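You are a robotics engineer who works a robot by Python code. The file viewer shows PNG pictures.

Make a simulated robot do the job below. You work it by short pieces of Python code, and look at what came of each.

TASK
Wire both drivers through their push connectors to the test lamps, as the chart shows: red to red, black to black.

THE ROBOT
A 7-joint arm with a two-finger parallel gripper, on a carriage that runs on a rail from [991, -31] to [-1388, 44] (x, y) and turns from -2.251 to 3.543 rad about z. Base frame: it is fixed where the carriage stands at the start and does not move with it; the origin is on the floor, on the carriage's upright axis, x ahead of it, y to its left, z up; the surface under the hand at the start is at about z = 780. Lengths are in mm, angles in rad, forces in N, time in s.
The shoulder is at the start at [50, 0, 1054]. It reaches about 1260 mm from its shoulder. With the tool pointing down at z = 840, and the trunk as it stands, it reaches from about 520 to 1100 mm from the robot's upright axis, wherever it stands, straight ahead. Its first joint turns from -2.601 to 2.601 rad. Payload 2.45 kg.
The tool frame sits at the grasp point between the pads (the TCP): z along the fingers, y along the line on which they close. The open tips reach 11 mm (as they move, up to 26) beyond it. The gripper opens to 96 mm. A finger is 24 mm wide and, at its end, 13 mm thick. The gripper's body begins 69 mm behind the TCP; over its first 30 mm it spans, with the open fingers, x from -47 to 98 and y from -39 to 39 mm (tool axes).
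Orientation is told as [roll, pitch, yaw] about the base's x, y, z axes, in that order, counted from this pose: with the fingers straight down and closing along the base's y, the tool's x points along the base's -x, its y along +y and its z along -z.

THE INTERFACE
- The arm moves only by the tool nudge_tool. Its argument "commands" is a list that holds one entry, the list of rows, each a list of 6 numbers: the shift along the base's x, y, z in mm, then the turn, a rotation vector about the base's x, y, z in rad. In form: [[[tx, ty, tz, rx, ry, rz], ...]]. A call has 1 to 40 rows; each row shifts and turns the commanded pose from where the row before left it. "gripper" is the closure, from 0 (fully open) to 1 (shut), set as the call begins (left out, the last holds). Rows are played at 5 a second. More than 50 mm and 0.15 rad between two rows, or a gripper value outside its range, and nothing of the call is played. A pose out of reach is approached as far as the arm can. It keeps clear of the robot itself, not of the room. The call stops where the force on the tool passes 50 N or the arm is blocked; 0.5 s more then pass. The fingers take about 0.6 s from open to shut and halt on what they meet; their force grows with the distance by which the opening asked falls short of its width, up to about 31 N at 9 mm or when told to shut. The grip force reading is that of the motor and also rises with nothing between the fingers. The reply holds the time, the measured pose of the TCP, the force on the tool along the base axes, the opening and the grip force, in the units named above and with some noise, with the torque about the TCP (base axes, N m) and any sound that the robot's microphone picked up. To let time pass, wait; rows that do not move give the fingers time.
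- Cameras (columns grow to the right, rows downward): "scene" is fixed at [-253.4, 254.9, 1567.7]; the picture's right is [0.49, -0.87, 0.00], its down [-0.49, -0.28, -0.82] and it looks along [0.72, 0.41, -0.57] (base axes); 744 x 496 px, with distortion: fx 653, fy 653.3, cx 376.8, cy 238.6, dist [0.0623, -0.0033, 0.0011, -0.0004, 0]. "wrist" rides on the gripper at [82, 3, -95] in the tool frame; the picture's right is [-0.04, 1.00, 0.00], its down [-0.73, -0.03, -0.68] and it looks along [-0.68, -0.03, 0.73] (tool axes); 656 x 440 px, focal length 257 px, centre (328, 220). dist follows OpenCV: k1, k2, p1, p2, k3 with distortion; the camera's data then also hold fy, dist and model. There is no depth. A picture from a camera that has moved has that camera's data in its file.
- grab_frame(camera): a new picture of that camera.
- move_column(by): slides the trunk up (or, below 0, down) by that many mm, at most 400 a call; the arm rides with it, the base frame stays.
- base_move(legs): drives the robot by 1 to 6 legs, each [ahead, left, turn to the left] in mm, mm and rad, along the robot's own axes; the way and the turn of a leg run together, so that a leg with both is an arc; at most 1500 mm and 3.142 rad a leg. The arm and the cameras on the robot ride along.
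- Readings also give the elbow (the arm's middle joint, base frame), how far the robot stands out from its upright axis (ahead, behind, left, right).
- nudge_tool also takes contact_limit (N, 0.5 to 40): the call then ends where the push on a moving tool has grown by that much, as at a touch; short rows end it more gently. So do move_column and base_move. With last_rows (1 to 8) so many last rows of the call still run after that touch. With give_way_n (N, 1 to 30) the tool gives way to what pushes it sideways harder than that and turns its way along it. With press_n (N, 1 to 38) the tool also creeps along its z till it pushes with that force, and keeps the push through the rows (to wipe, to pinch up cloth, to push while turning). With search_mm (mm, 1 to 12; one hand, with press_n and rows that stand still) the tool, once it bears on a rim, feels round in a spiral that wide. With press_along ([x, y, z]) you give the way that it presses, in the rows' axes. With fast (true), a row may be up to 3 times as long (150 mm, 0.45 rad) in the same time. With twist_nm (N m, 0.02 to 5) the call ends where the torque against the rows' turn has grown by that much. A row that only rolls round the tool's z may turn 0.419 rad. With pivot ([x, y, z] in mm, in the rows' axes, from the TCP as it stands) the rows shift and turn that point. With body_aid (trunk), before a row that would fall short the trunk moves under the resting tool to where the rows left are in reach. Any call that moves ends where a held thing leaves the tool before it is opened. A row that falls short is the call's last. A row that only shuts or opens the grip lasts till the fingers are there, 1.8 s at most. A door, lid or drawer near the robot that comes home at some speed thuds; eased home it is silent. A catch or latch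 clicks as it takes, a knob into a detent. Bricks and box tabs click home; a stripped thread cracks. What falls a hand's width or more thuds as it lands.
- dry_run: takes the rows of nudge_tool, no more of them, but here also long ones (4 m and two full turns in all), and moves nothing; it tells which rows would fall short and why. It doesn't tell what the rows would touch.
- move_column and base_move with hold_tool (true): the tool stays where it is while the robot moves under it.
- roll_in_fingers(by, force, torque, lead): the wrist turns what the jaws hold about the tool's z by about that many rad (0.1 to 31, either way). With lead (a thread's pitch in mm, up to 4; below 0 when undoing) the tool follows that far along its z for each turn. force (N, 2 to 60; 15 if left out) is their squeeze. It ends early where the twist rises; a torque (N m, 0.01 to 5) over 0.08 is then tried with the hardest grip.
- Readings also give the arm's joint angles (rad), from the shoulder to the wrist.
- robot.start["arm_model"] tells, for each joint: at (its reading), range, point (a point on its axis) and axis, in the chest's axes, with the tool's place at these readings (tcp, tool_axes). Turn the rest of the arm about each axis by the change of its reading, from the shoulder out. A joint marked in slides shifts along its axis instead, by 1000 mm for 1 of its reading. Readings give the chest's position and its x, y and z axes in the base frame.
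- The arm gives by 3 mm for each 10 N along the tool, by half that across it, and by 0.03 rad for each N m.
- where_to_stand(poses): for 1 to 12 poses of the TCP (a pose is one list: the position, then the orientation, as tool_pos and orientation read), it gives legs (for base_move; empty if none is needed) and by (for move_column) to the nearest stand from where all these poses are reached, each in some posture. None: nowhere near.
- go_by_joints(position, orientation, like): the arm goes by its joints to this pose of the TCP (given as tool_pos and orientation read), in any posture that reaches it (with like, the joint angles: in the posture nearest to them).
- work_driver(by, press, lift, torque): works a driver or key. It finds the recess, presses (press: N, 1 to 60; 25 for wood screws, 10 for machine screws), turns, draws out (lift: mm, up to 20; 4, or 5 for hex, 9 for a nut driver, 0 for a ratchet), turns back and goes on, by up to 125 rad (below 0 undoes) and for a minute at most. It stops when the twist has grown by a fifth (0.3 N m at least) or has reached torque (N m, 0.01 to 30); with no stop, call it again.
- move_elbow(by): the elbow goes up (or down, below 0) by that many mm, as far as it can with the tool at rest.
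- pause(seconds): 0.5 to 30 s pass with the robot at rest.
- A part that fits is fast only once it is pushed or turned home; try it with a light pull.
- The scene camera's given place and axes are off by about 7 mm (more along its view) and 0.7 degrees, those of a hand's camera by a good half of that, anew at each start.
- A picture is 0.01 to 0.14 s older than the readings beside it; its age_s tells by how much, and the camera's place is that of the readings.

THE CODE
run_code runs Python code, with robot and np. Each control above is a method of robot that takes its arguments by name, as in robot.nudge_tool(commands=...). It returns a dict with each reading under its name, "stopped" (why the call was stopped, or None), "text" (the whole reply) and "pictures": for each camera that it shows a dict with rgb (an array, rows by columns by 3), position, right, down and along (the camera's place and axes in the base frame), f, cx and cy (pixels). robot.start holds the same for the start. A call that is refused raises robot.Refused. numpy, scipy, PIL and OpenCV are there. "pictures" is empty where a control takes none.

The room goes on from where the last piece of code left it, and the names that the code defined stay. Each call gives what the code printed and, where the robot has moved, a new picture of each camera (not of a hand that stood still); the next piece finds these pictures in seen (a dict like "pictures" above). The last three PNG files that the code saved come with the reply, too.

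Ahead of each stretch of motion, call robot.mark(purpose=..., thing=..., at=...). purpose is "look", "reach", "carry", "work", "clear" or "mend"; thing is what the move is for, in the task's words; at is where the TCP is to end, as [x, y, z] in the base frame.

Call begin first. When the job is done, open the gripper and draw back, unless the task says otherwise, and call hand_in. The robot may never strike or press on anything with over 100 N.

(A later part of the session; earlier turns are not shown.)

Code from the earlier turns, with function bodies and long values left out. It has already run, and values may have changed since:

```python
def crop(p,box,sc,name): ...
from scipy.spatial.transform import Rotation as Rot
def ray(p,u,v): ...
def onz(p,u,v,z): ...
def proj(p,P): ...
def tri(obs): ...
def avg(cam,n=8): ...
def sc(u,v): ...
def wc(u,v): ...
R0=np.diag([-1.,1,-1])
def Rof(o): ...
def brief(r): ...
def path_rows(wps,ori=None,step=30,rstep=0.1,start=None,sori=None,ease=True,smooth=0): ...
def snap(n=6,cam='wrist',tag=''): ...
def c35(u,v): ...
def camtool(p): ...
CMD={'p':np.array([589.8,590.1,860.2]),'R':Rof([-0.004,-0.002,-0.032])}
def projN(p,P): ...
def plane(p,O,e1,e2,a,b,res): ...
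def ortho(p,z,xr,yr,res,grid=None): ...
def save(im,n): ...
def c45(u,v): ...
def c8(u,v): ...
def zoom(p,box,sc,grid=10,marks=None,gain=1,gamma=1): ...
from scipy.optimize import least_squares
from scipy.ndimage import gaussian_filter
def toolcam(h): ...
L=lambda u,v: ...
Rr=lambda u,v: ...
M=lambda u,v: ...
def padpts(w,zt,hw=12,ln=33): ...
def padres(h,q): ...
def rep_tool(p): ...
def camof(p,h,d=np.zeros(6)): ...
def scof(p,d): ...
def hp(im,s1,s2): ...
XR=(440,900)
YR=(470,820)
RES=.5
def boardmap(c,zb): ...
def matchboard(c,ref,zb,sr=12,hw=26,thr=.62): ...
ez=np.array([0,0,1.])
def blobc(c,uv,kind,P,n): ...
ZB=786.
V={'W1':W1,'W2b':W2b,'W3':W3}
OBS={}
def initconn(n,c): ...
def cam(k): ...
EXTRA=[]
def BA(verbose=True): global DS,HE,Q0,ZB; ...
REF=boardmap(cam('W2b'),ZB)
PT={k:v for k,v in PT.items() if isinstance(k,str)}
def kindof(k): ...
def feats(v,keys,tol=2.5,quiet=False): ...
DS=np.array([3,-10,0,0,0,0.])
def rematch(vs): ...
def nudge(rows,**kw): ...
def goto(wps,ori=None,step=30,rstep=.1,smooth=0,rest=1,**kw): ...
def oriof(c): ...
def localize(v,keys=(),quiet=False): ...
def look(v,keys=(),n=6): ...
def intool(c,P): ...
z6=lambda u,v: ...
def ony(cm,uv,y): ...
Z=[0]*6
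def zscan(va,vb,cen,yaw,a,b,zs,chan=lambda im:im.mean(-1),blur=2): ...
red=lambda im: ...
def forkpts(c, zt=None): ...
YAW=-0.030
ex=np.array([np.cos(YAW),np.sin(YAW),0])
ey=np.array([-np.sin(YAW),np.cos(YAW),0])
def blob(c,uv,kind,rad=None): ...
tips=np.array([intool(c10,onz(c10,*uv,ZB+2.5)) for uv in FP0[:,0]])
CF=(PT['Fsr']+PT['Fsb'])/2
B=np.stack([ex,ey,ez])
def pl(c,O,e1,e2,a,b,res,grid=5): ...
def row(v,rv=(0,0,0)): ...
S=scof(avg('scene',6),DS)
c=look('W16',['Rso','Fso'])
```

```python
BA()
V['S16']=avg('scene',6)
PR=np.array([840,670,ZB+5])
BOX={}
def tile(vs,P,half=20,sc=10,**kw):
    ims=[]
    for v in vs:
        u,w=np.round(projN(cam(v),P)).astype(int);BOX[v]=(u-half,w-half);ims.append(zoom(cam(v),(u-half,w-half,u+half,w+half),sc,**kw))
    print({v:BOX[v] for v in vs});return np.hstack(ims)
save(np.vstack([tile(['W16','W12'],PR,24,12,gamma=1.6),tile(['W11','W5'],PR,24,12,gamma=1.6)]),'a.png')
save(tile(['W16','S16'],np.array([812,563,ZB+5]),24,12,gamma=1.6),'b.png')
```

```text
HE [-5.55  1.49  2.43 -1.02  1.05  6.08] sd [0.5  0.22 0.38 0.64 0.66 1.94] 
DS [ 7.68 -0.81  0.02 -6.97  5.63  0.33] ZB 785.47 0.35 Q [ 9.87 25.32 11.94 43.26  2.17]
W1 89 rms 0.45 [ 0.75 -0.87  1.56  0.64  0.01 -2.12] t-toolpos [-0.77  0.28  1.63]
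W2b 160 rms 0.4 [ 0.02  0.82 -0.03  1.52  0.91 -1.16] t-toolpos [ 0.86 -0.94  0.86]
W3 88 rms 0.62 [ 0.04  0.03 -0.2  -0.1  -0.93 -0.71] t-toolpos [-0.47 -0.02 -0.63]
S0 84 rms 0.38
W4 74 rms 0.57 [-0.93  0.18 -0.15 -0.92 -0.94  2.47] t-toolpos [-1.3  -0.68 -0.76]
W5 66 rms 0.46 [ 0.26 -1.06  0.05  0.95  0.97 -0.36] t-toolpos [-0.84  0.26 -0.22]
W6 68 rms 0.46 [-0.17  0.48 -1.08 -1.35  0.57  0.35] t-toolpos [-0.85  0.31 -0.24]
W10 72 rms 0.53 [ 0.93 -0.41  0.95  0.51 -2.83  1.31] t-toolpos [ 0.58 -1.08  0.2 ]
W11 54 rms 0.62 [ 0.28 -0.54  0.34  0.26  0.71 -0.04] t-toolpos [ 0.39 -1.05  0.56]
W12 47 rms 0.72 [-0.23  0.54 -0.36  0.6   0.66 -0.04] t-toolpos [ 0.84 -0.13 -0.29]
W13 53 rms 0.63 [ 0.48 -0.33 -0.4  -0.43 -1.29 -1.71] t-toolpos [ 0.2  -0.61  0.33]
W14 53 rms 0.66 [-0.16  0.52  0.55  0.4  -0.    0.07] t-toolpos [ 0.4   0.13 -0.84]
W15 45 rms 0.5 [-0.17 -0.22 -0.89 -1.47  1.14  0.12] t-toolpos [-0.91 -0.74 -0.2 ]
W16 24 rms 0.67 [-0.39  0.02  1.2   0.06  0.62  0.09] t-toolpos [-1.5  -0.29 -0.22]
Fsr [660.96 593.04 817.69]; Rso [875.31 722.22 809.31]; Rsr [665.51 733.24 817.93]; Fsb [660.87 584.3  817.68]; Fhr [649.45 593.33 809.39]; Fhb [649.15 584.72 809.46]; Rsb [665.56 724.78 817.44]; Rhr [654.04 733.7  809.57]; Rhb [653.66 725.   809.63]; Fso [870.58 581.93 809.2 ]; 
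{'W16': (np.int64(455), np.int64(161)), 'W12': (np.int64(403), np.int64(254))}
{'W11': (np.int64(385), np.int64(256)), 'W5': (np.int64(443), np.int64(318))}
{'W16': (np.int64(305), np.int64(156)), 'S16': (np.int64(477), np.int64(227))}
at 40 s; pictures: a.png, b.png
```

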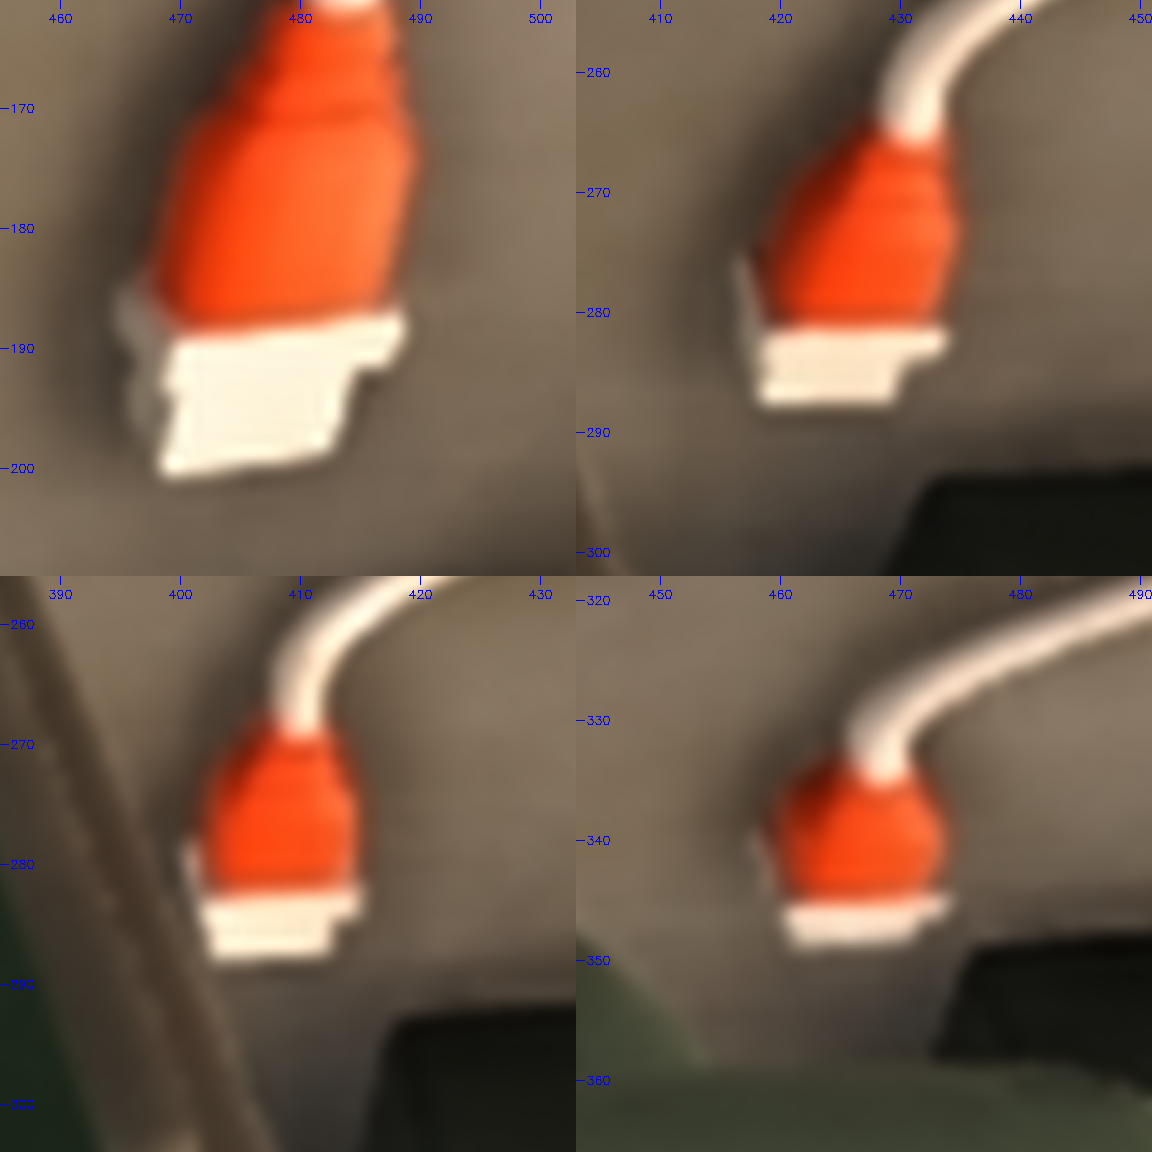

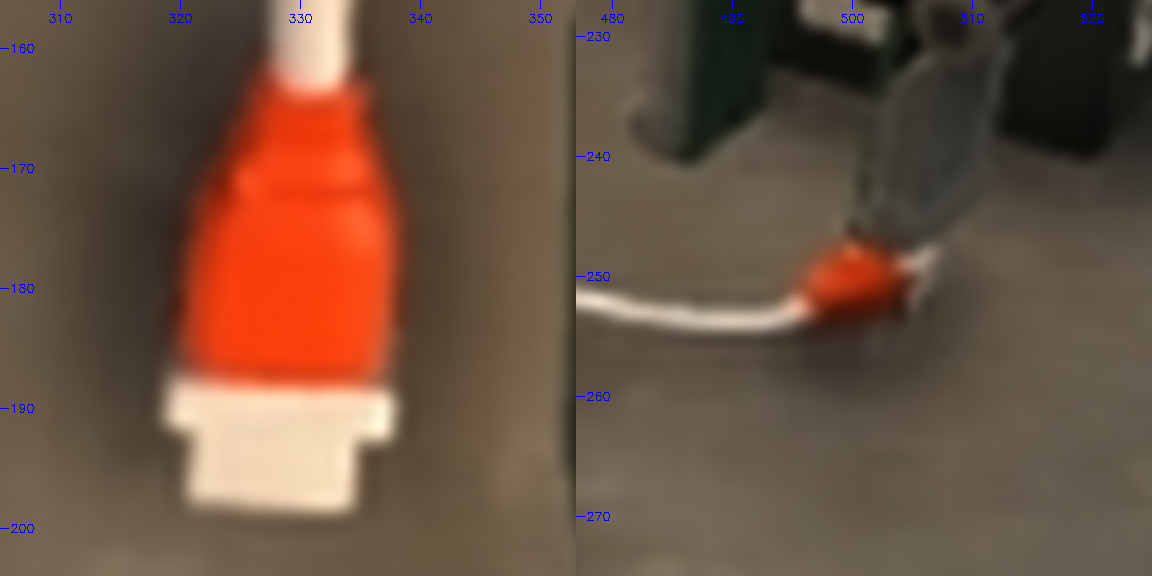

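```python
def tp(v,box,u,w): return (cam(v),box[0]+(u%576)/12,box[1]+(w%576)/12)
bx={'W16':(455,161),'W12':(403,254),'W11':(385,256),'W5':(443,318)}
cor={'collar rear +y':[(402,311),(946,327),(361,887),(950,895)],'collar rear -y':[(174,341),(762,332),(200,900),(782,908)],'collar front +y':[(393,366),(946,354),(362,917),(950,918)],
'nose +y':[(331,458),(895,404),(332,956),(914,940)],'nose -y':[(160,479),(758,407),(210,962),(794,948)],'cable top':[(345,14),(917,146),(300,741),(885,786)]}
for k,L_ in cor.items():
    P,e=tri([tp(v,bx[v],*uv) for v,uv in zip(bx,L_)]);print(k,P-[0,0,ZB],np.abs(e).max())
print(tri([tp('W16',bx['W16'],118,288),tp('W12',bx['W12'],737,256),tp('W11',bx['W11'],184,842)]))
c=cam('W16')
for k,uv,h in [('collar rear -y',(167,378),10),('collar rear +y',(396,390),10),('collar front -y',(165,431),10),('collar front +y',(395,441),10),('nose-',(187,504),8),('nose+',(355,512),8),('cable top',(312,97),7),('cable',(312,20),5)]:
    print(k,onz(c,305+uv[0]/12,156+uv[1]/12,ZB+h))
print(tri([(c,305+312/12,156+85/12),(cam('S16'),477+(803-576)/12,227+305/12)]))
print(zscan('W16','S16',[790,575,ZB+5],0,(-14,10),(-12,14),ZB+np.arange(0,20,.2)))
```

```text
collar rear +y [841.58 675.85   7.65] 0.2
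collar rear -y [840.49 661.87   7.97] 0.6
collar front +y [845.34 676.09   8.1 ] 0.6
nose +y [853.22 674.15   7.08] 0.4
nose -y [852.59 663.54   7.03] 0.3
cable top [820.23 669.65   6.2 ] 0.5
(array([841.41, 661.79, 786.41]), [array([-0., -0.]), array([0. , 0.4]), array([ 0. , -0.3])])
collar rear -y [813.16 555.37 795.47]
collar rear +y [817.03 568.54 795.47]
collar front -y [816.92 554.32 795.47]
collar front +y [820.73 567.77 795.47]
nose- [824.12 553.93 793.47]
nose+ [827.06 564.06 793.47]
cable top [798.21 567.45 792.47]
cable [794.56 568.25 790.47]
(array([796.68, 567.8 , 793.74]), [array([ 0.1, -0.1]), array([ 0., -0.])])
(np.float64(10.6), np.float64(0.791))
at 40 s; pictures: none, as the robot has not moved
```

```python
def sync(v):
    CMD['p']=cam(v)['t'].copy()
sync('W16')
robot.mark(purpose='reach',thing='front plug',at=[806.4,564.9,813.3])
r=goto([[806.4,564.9,838],[806.4,564.9,813.3]],[0,0,-.286],step=10,smooth=2,rest=2,gripper=.74)
c=look('W17',['Rso'])
save(zoom(c,(270,120,390,250),8),'a.png')
```

```text
pos [807.8, 565.3, 812.3] ori [0.004, 0.006, -0.284] F [-0.8, -0.3, 1.5] T [0.0, 0.02, -0.01] w 24.3 g 0.0 stop None t 41.7
   > mean force: [-0.2, 0.22, 0.02]
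   > joints allow a turn about the tool's z of: [1.745, -4.189]
   cmd [806.4 564.9 813.3] [   0.    0. -286.]

W17 n 12 rms 1.5 d [ 0.86 -1.14 -0.57  0.15 -0.44 -0.87] TCP [808.04 564.63 812.27] ori [   4.     7.4 -283.4] -read [ 0.24 -0.67 -0.03]
at 42 s; pictures: scene, wrist, a.png
```

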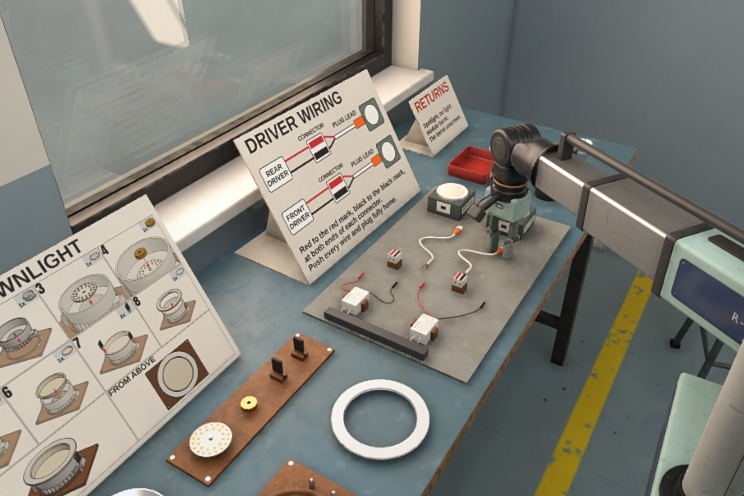

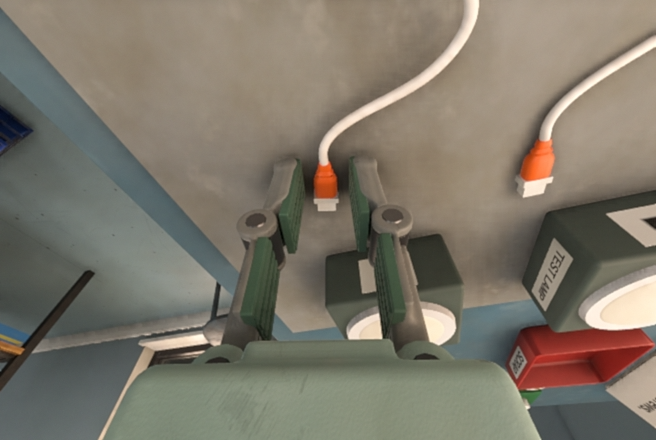

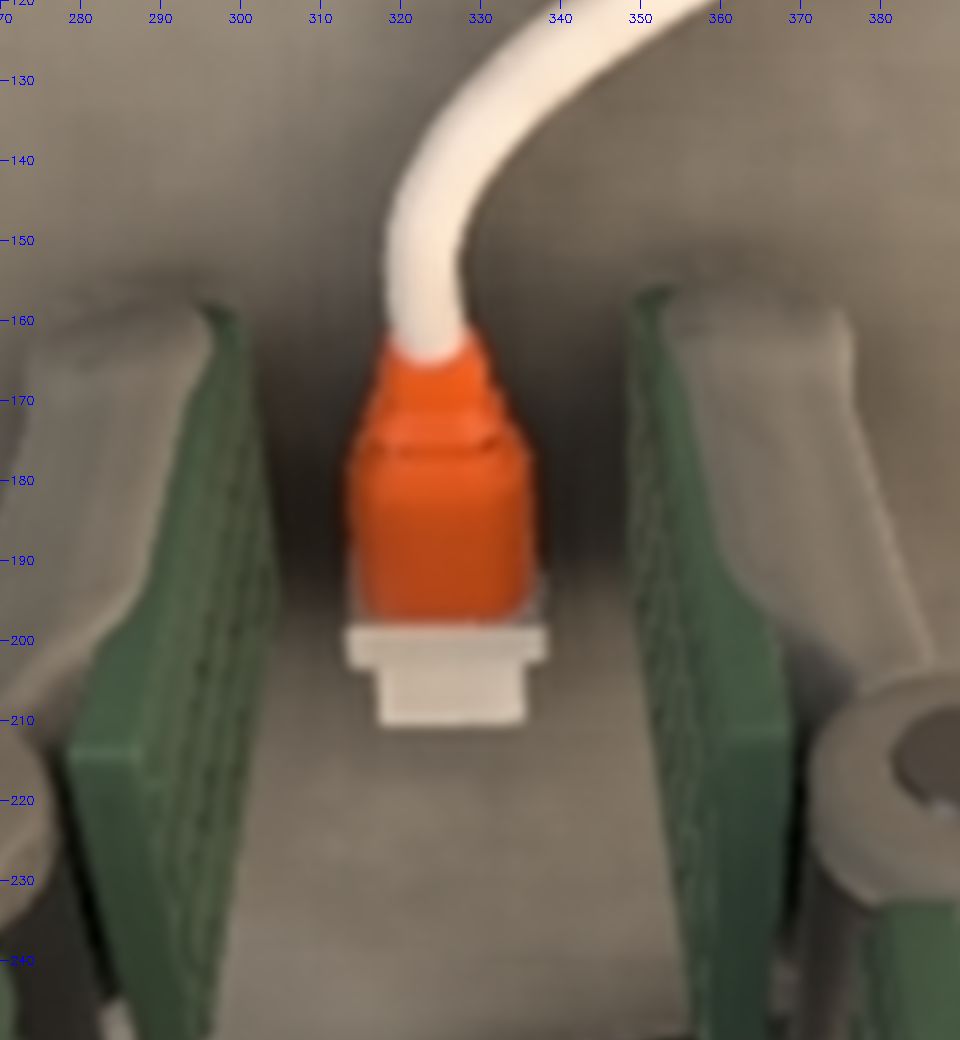

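```python
def merge(vs):
    global REF
    acc=0;W=0
    X,Y=np.meshgrid(np.arange(XR[0],XR[1]+1e-6,RES),np.arange(YR[0],YR[1]+1e-6,RES))
    for v in vs:
        c=cam(v);d,m=boardmap(c,ZB)
        P=np.stack([X,Y,np.full_like(X,ZB)],-1);uv=projN(c,P);dep=(P-c['position'])@c['along']
        hand=(uv[...,1]>335)|((uv[...,1]>140)&(np.abs(uv[...,0]-326)<45+V[v]['width']*1.5+(uv[...,1]-140)*.33)&(np.abs(uv[...,0]-326)>V[v]['width']*.9-15))
        m=m&~hand
        w=gaussian_filter(m.astype(float),3)*m/np.maximum(dep,150)**2
        acc=acc+d*w;W=W+w
    REF=((acc/np.maximum(W,1e-12)).astype(np.float32),W>1e-6)
vs=['W2b','W3','W4','W5','W11','W12','W13','W15','W16']
merge(vs)
GRID=[(x,y) for x in range(470,880,16) for y in range(495,805,16)]
PT={k:v for k,v in PT.items() if isinstance(k,str)}
for v in('W6','W14'): OBS.pop(v)
EXTRA[0]=lambda x,vs:(camof(V['W5'],x[:6],x[18+6*vs.index('W5'):24+6*vs.index('W5')])['t'][2]-26.4-x[12])/.3
rematch(list(OBS));BA()
for i,g in enumerate(GRID): PT.setdefault(('b',i),np.r_[g,ZB])
c=cam('W17');z8=lambda u,v:(270+u/8,120+v/8)
for k,uv,h in [('collar rear -y',(346,626),8.3),('collar rear +y',(546,622),8.3),('collar front -y',(347,667),8),('collar front +y',(546,661),8),('nose-',(379,727),6.4),('nose+',(526,723),6.4),('cable top',(428,367),8.3)]:
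    P=onz(c,*z8(*uv),ZB+h);print(k,P,intool(c,P))
```

```text
HE [-5.66  1.42  2.61 -0.71  0.84  5.01] sd [0.5  0.2  0.36 0.47 0.52 1.77] 
DS [ 9.9  -0.58 -1.09 -7.69  5.73  1.64] ZB 785.56 0.35 Q [ 9.87 25.27 11.92 43.18  2.06]
W1 165 rms 0.44 [ 0.95 -1.32  0.92  0.4  -0.15 -1.75] t-toolpos [-0.57 -0.17  0.99]
W2b 247 rms 0.41 [ 0.08  0.8  -0.22  1.35  0.94 -1.01] t-toolpos [ 0.93 -0.96  0.67]
W3 178 rms 0.41 [ 0.02  0.18 -0.22 -0.12 -0.89 -0.49] t-toolpos [-0.48  0.13 -0.66]
S0 237 rms 0.34
W4 151 rms 0.5 [-0.94  0.28 -0.08 -0.87 -0.95  3.04] t-toolpos [-1.3  -0.58 -0.68]
W5 147 rms 0.45 [ 0.23 -0.88  0.12  0.98  1.   -0.18] t-toolpos [-0.87  0.44 -0.15]
W10 146 rms 0.44 [ 0.92 -0.24  1.    0.26 -3.28  1.3 ] t-toolpos [ 0.56 -0.92  0.25]
W11 149 rms 0.46 [ 0.07 -0.35  0.37  0.16  0.62  0.14] t-toolpos [ 0.18 -0.86  0.59]
W12 123 rms 0.59 [-0.45  0.82 -0.28  0.33  0.81  0.01] t-toolpos [ 0.62  0.15 -0.2 ]
W13 126 rms 0.49 [ 0.27 -0.1  -0.37 -0.29 -1.45 -1.64] t-toolpos [-0.01 -0.38  0.36]
W15 126 rms 0.49 [-0.35  0.03 -0.86 -1.49  1.36  0.29] t-toolpos [-1.09 -0.49 -0.17]
W16 75 rms 0.63 [-0.65  0.42  1.24 -0.09  0.68  0.5 ] t-toolpos [-1.76  0.11 -0.18]
W17 33 rms 0.87 [ 0.75 -0.92 -0.71 -0.07  0.43 -1.24] t-toolpos [ 0.13 -0.45 -0.16]
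Fsr [660.8  593.25 817.74]; Rso [874.64 722.43 809.38]; Rsr [665.15 733.18 817.98]; Fsb [660.73 584.53 817.75]; Fhr [649.32 593.5  809.47]; Fhb [649.04 584.91 809.55]; Rsb [665.37 724.77 817.34]; Rhr [653.71 733.63 809.64]; Rhb [653.35 724.96 809.67]; Fso [869.95 582.39 809.38]; 
collar rear -y [814.24 555.68 793.86] [-8.77 -7.1  18.18]
collar rear +y [818.33 568.6  793.86] [-9.07  6.45 18.22]
collar front -y [817.8  554.37 793.56] [-12.55  -7.36  18.45]
collar front +y [821.77 567.54 793.56] [-12.68   6.4   18.49]
nose- [824.87 554.06 791.96] [-19.44  -5.68  20.  ]
nose+ [827.96 564.18 791.96] [-19.58   4.89  20.03]
cable top [797.24 567.57 793.86] [10.87 -0.45 18.36]
at 42 s; pictures: none, as the robot has not moved
```

```python
R=c['R']
r=nudge([row(R@[1.6,-.4,-.4])])
r=nudge([Z]*3,gripper=1)
c=look('W18')
save(zoom(c,(270,120,390,250),8),'a.png')
```

```text
pos [805.5, 566.4, 812.7] ori [0.002, 0.006, -0.284] F [-0.7, -0.6, 0.3] T [-0.01, -0.03, -0.01] w 24.3 g 0.1 stop None t 42.7
   > joints allow a turn about the tool's z of: [1.745, -4.189]
   cmd [804.75 564.96 813.71] [   0.    0. -286.]
pos [807.4, 565.3, 813.1] ori [0.002, 0.006, -0.284] F [-0.6, -0.1, 0.1] T [0.02, 0.0, -0.03] w 13.2 g 31.3 stop None t 44.5
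   > mean force: [0.24, -0.04, -0.07]
   > joints allow a turn about the tool's z of: [1.745, -4.189]
   cmd [804.75 564.96 813.71] [   0.    0. -286.]

W18 n 36 rms 0.97 d [-0.95  0.49 -1.    1.14 -0.01  0.14] TCP [806.48 565.27 812.04] ori [   3.     5.7 -283.1] -read [-0.92 -0.03 -1.06]
at 45 s; pictures: scene, wrist, a.png
```

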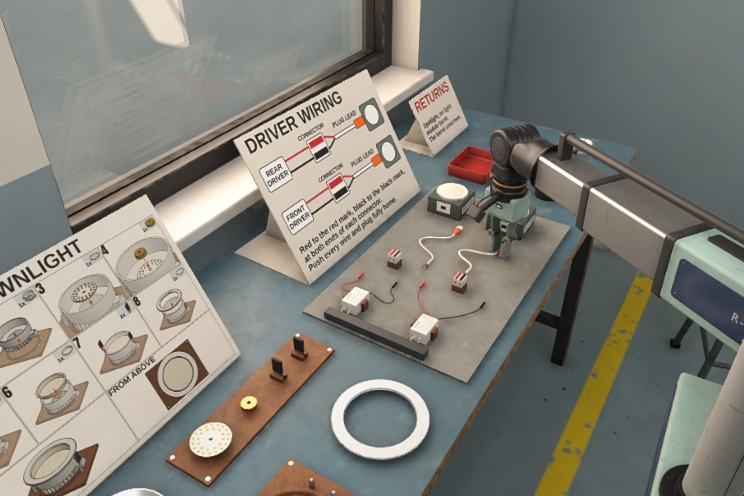

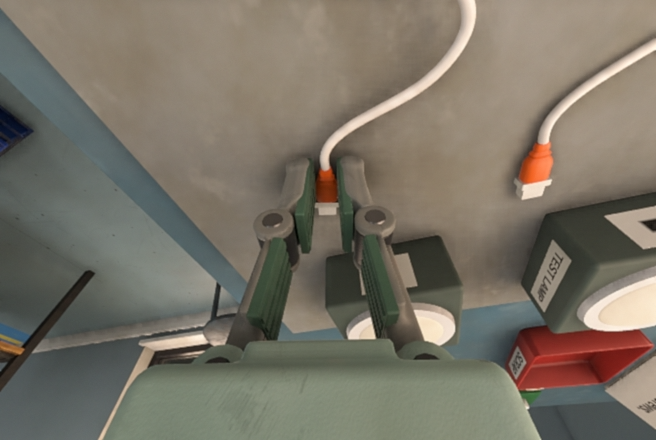

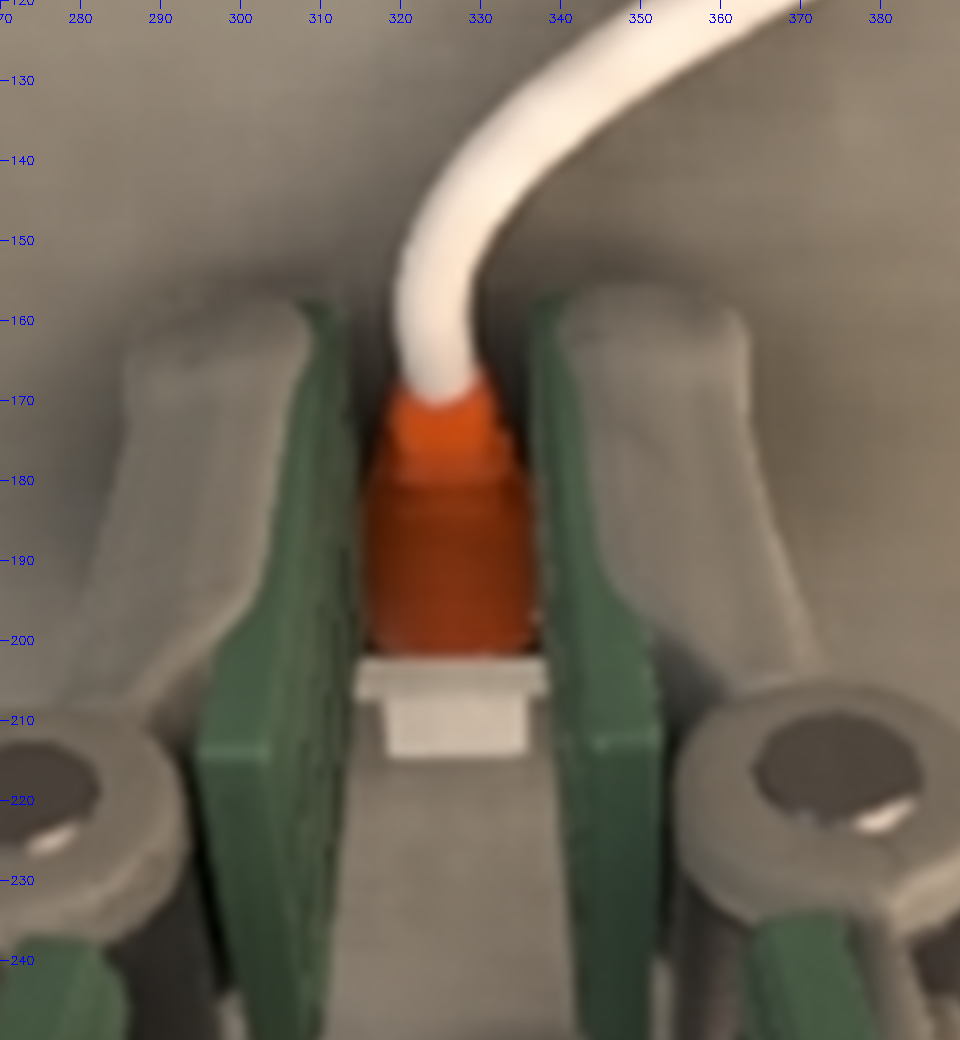

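```python
pm=np.array([[-3.9,-6.85,4],[-3.9,6.85,4],[0,-6.85,4],[0,6.85,4],[7.5,-5.3,3.1],[7.5,5.3,3.1],[-25.0,0,2.2]])
def plugfit(c,uvs,P0,yaw0,zprior=None,pprior=(.09,.1)):
    def res(x):
        Rm=Rof(x[3:]).as_matrix();P=x[:3]+pm@Rm.T
        return np.r_[((projN(c,P)-uvs)/.25).ravel(),(x[2]-zprior[0])/zprior[1] if zprior else 0,(x[4]-pprior[0])/pprior[1],x[3]/.05]
    f=least_squares(res,np.r_[P0,0,.09,yaw0]);sd=np.sqrt(np.diag(np.linalg.inv(f.jac.T@f.jac)))
    print('pose',f.x[:3]-[0,0,ZB],np.round(f.x[3:]*1e3),'sd',sd[:3],np.round(sd[3:]*1e3),'rms',round(f.fun.std(),2));return f.x
uv17=np.array([z8(*q) for q in[(346,626),(546,622),(347,667),(546,661),(379,727),(526,723),(428,367)]])
uv18=np.array([z8(*q) for q in[(355,659),(549,657),(354,699),(549,694),(387,759),(530,756),(438,405)]])
uv16=np.array([(305+u/12,156+v/12) for u,v in[(167,378),(396,390),(165,431),(395,441),(187,504),(355,512),(312,97)]])
for v,uv in(('W16',uv16),('W17',uv17),('W18',uv18)):
    plugfit(cam(v),uv,[820,561,ZB+4],-.29)
    x=plugfit(cam(v),uv,[820,561,ZB+4],-.29,(ZB+4,.2))
```

```text
pose [817.96 561.56   5.74] [  -4.  176. -285.] sd [1.26 0.28 1.7 ] [17. 16.  7.] rms 0.82
pose [819.23 561.3    4.02] [  -4.  163. -286.] sd [0.18 0.1  0.2 ] [17. 10.  7.] rms 0.85
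pose [819.84 561.03   3.2 ] [  13.  164. -286.] sd [0.75 0.27 0.96] [13. 12.  5.] rms 0.58
pose [819.25 561.24   3.97] [  13.  172. -286.] sd [0.17 0.09 0.2 ] [13.  8.  5.] rms 0.61
pose [822.47 560.51   1.88] [  17.  131. -290.] sd [0.8  0.28 0.99] [13. 13.  5.] rms 0.62
pose [820.84 561.07   3.91] [  17.  152. -291.] sd [0.18 0.09 0.2 ] [13.  8.  5.] rms 0.8
at 45 s; pictures: none, as the robot has not moved
```

```python
c=cam('W18');x=plugfit(c,uv18,[820,561,ZB+4],-.29,(ZB+4.2,.1),(.12,.015))
HELD={'p':intool(c,x[:3]+Rof(x[3:]).apply([7.5,0,0])),'R':c['R'].T@Rof([.008,x[4],x[5]]).as_matrix()}
def tcpfor(P,Robj):
    Rt=Robj@HELD['R'].T
    return P-Rt@HELD['p'],Rot.from_matrix(Rt@R0).as_euler('xyz')
def heldrel(c,P):
    e=B@(c['t']+c['R']@HELD['p']-P);a=Rot.from_matrix(B@c['R']@HELD['R']).as_euler('xyz')
    print('held rel',e,'ang',np.round(a*1e3));return e,a
T,o=tcpfor(PT['Fso']-5*ex,B.T);print(T,o,HELD['p'])
sync('W18')
robot.mark(purpose='carry',thing='front plug',at=list(map(float,T)))
r=goto([CMD['p']+[2,0,16],T-14*ex+1*ez,T],o,step=8,rstep=.06,smooth=2,rest=2)
c=look('W19',['Fso','Rso']);heldrel(c,PT['Fso'])
save(zoom(c,(270,120,390,250),8),'a.png')
```

```text
pose [820.68 561.13   4.16] [  18.  148. -291.] sd [0.11 0.08 0.1 ] [13.  7.  5.] rms 0.96
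[839.54 583.36 829.27] [-0.01 -0.14 -0.02] [-22.35  -0.14  23.3 ]
pos [837.6, 584.6, 829.4] ori [-0.003, -0.133, -0.021] F [-1.4, -0.8, -0.4] T [-0.01, 0.02, 0.02] w 13.2 g 30.9 stop None t 46.6
   > mean force: [0.11, -0.02, 0.26]
   > joints allow a turn about the tool's z of: [1.92, -4.014]
   cmd [839.54 583.36 829.27] [  -6. -142.  -21.]
W19 Fso [-0.18  0.43] 74.7 True | W19 Rso [0.01 0.06] 75.6 False | 
W19 n 26 rms 1.4 d [ 0.21 -0.57 -1.12  0.54 -0.2  -1.07] TCP [837.44 583.63 828.97] ori [  -2.6 -134.3  -23.5] -read [-0.16 -0.97 -0.43]
held rel [-7.27  0.23 -0.5 ] ang [ 4.  8. -2.]
at 47 s; pictures: scene, wrist, a.png
```

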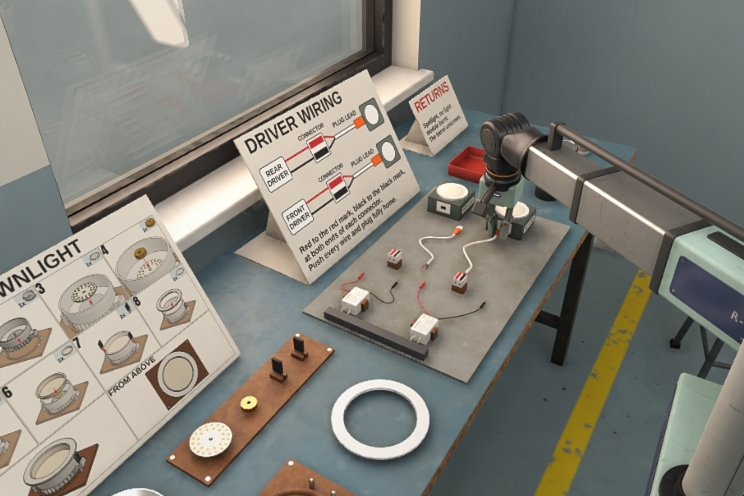

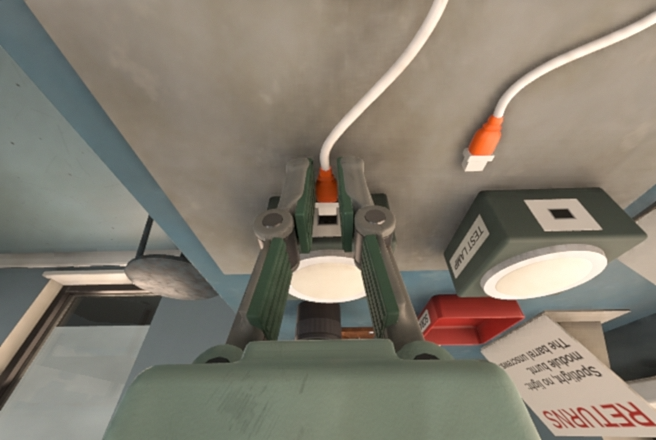

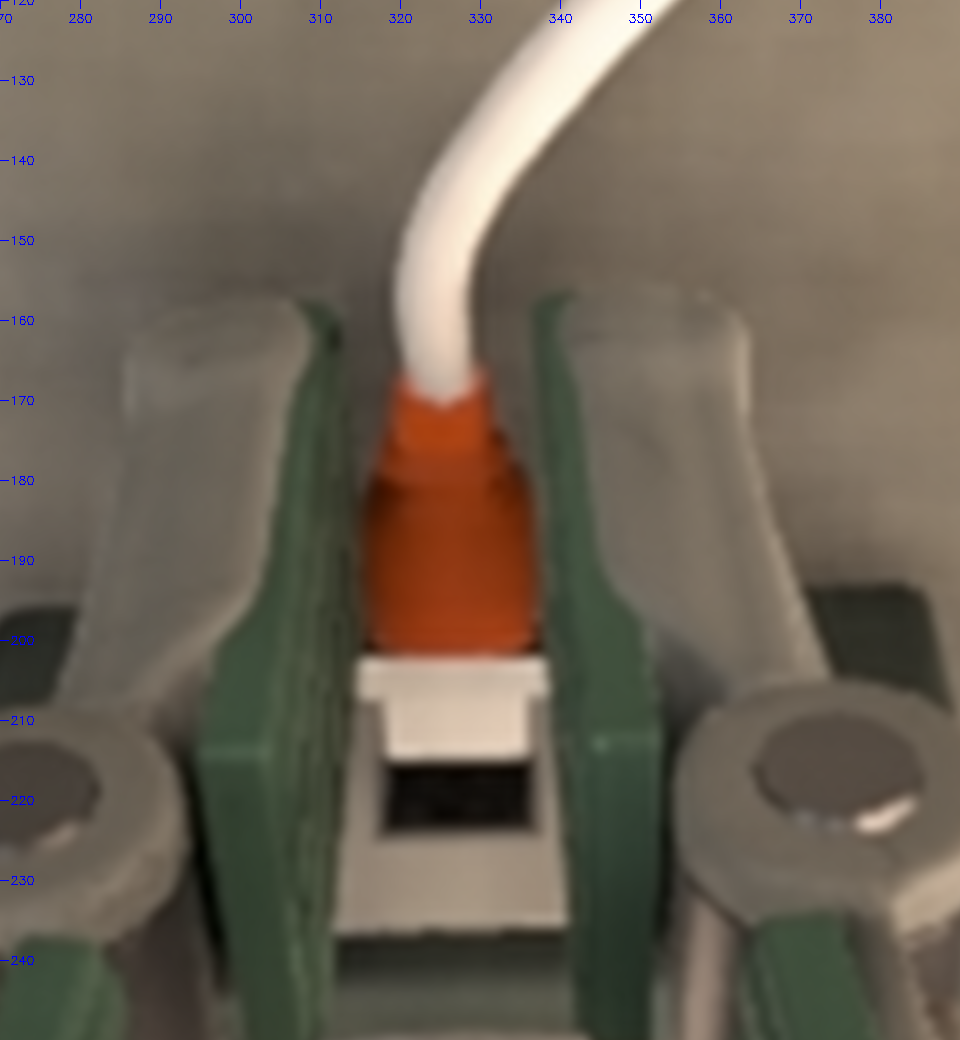

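```python
OBS['W19'].pop('Fso');o_,a_=blobc(c,projN(c,PT['Rso']),'sock',PT['Rso'],ex);OBS['W19']['Rso']=o_
BA(False);print(PT['Fso'],PT['Rso'],ZB)
c=cam('W19');e,a=heldrel(c,PT['Fso'])
def onplane(c,uv,P,n):
    o,d=ray(c,*uv);return o+d*((P-o)@n)/(d@n)
print([B@(onplane(c,z8(*q),PT['Fso'],ex)-PT['Fso']) for q in[(380,837),(539,833),(450,932)]])
plugfit(c,uv18,PT['Fso']-15*ex,YAW,None,(0,.1))
```

```text
[869.99 582.4  809.54] [874.57 722.46 809.57] 785.6988082331552
held rel [-7.19  0.28 -0.43] ang [ 3.  8. -1.]
[array([ 0.  , -5.9 ,  4.13]), array([0.  , 6.08, 4.15]), array([-0.  , -0.62, 13.11])]
pose [857.3  582.97  21.52] [ 13.  -9. -31.] sd [0.97 0.1  0.87] [13. 13.  5.] rms 0.61
at 47 s; pictures: none, as the robot has not moved
```

```python
robot.mark(purpose='work',thing='front plug',at=list(map(float,c['t']+15*ex)))
rows=[row(2.5*ex+.2*ez-.1*ey)]*2+[row(1*ex)]*16
r=nudge(rows,contact_limit=15)
c=look('W20',['Rso']);heldrel(c,PT['Fso'])
save(zoom(c,(270,120,390,250),8),'a.png')
```

```text
pos [852.7, 584.1, 831.1] ori [0.0, -0.123, -0.02] F [-4.8, 1.1, -0.2] T [-0.01, 0.1, 0.03] w 13.2 g 31.5 stop stopped in row 18: the force on the tool changed by as much as was asked; the commanded pose now lies on the row's line, as far along as the tool got t 50.9
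   > joints allow a turn about the tool's z of: [1.92, -3.84]
   > heard: snap
   > stopped in row 18: the force on the tool changed by as much as was asked; the commanded pose now lies on the row's line, as far along as the tool got
   cmd [852.7 584.1 831.1] [   0. -123.  -20.]
W20 Rso [ 0.42 -0.21] 77.2 False | 
W20 n 22 rms 1.42 d [-0.33 -0.29 -0.85 -0.25 -0.29 -0.04] TCP [852.7  582.89 830.39] ori [  -1.4 -122.3  -19.5] -read [-0.   -1.21 -0.71]
held rel [7.72 0.07 0.46] ang [ 5. 20.  2.]
at 51 s; pictures: scene, wrist, a.png
```

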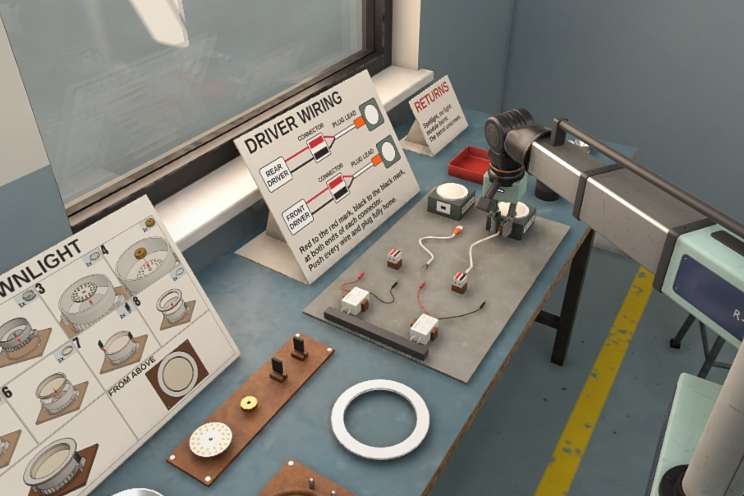

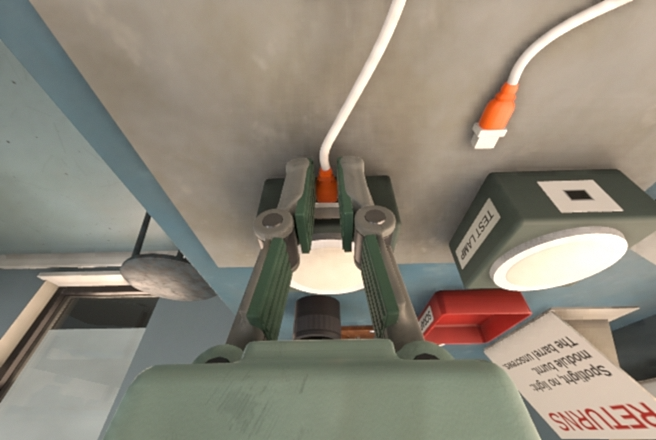

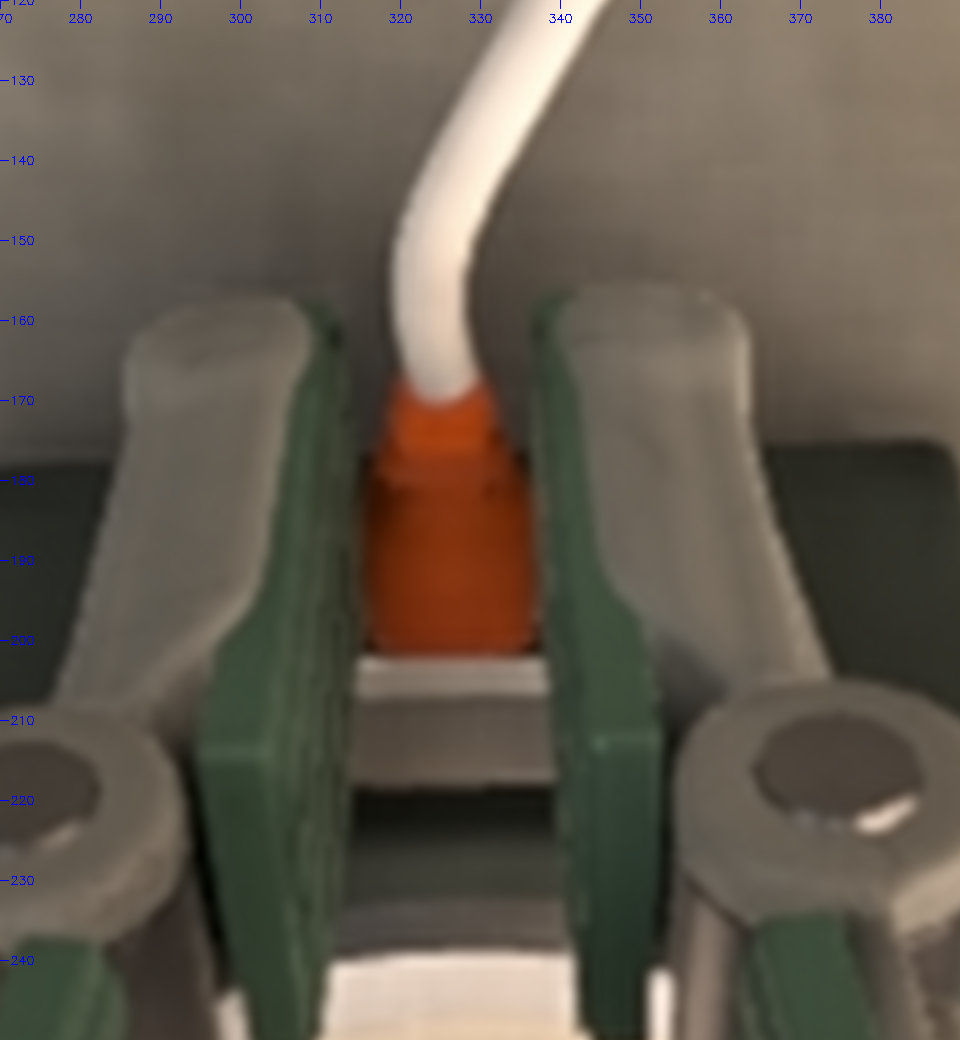

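```python
r=nudge([row(-1.8*ex)]*2+[Z]*3)
c=look('W21',[]);heldrel(c,PT['Fso'])
```

```text
pos [852.2, 584.1, 830.7] ori [-0.003, -0.141, -0.019] F [5.3, 0.8, 0.0] T [0.02, -0.11, -0.01] w 13.2 g 31.4 stop None t 51.9
   > mean force: [3.86, 0.83, -0.52]
   > joints allow a turn about the tool's z of: [1.92, -3.84]
   cmd [849.1  584.21 831.1 ] [  -0. -123.  -20.]

W21 n 20 rms 1.57 d [-0.01  0.16 -0.58  0.64 -0.42 -1.8 ] TCP [852.4  583.02 829.96] ori [  -4.  -140.2  -19.8] -read [ 0.2  -1.08 -0.74]
held rel [7.79 0.12 0.48] ang [2. 2. 2.]
at 52 s; pictures: scene, wrist
```

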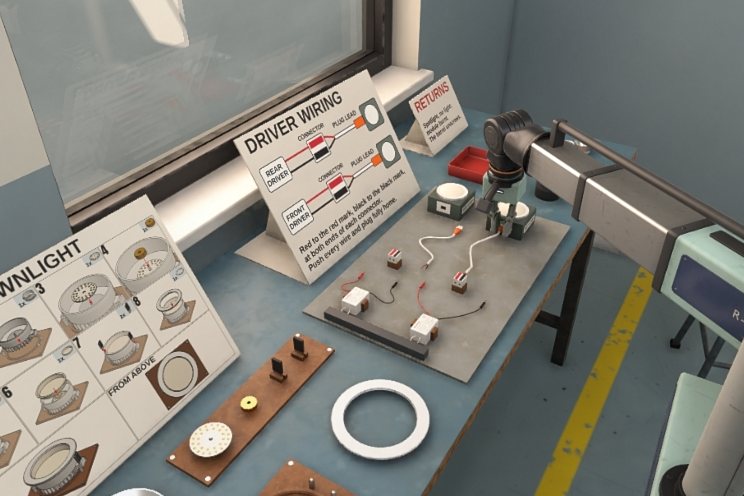

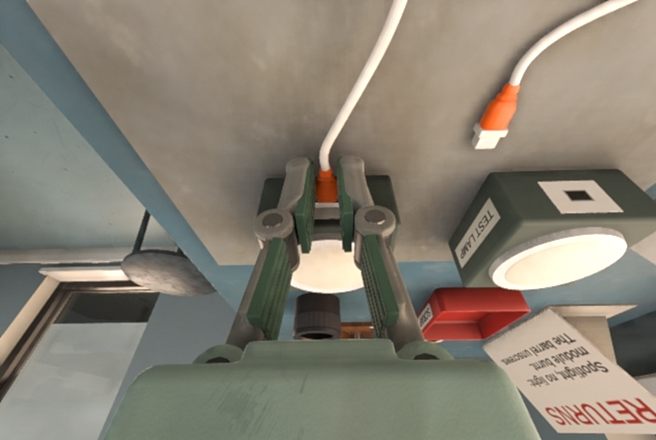

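```python
save(np.vstack([ortho(cam(v),ZB+2.5,(672,752),(660,692),.07,5) for v in('W11','W15')]),'a.png')
zs=ZB+np.arange(-1,7,.1)
for a_,b_ in(('W11','W5'),('W12','W5'),('W12','W3'),('W15','W2b')):print(zscan(a_,b_,[698,674,ZB+2.5],0,(-18,4),(-8,8),zs),zscan(a_,b_,[698,674,ZB+2.5],0,(-18,4),(-8,8),zs,red))
```

```text
(np.float64(3.5), np.float64(0.878)) (np.float64(2.6), np.float64(0.988))
(np.float64(3.5), np.float64(0.877)) (np.float64(2.8), np.float64(0.976))
(np.float64(2.7), np.float64(0.907)) (np.float64(2.7), np.float64(0.951))
(np.float64(2.9), np.float64(0.832)) (np.float64(2.5), np.float64(0.912))
at 52 s; pictures: a.png
```

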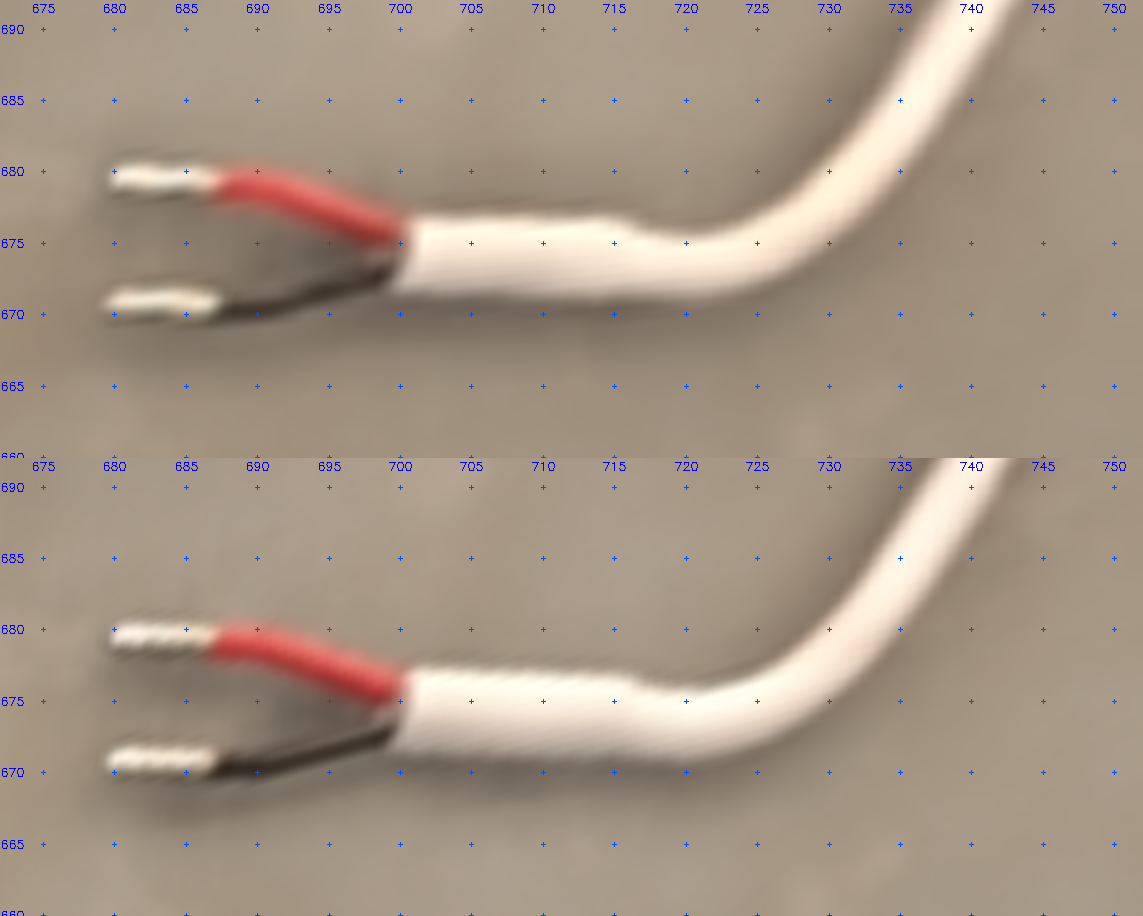

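```python
robot.mark(purpose='clear',thing='front plug',at=[848,584,858])
r=nudge([row(1.2*ex),Z],gripper=.77)
CMD['p']=np.array([851.5,583,830.5])
robot.mark(purpose='reach',thing='rear plug lead, forked end',at=[710.7,674,812.8])
r=goto([[846,584,866],[790,625,870],[712,673,850],[710.7,674,820]],[0,0,YAW],step=24,smooth=2,rest=2)
c=look('W22',['Fsr','Rsr','Rso','Fso'])
save(zoom(c,(260,90,400,250),6),'a.png')
```

```text
pos [850.7, 582.4, 828.9] ori [0.0, -0.135, -0.018] F [-0.1, -0.5, 0.3] T [-0.01, 0.01, 0.01] w 21.9 g 0.1 stop None t 52.9
   > joints allow a turn about the tool's z of: [1.92, -3.84]
   cmd [850.3  584.17 831.1 ] [  -0. -123.  -20.]
pos [708.3, 675.7, 821.8] ori [-0.004, -0.012, -0.029] F [0.8, -1.0, -0.2] T [0.01, -0.01, 0.01] w 21.9 g 0.0 stop None t 55.4
   > mean force: [0.19, -0.03, -0.72]
   > joints allow a turn about the tool's z of: [1.745, -4.189]
   cmd [710.7 674.  820. ] [  0.   0. -30.]
W22 Fsr [0.01 0.16] 115.3 True | W22 Rsr [0.22 0.07] 115.3 True | W22 Rso [ 0.67 -0.95] 1546.3 False | W22 Fso [-0.45 -1.59] 1845.5 False | 
W22 n 104 rms 0.72 d [-1.28  0.24  1.08  0.74 -1.91 -0.83] TCP [708.04 675.58 821.41] ori [ -4.6 -14.1 -28.9] -read [-0.26 -0.12 -0.39]
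at 55 s; pictures: scene, wrist, a.png
```

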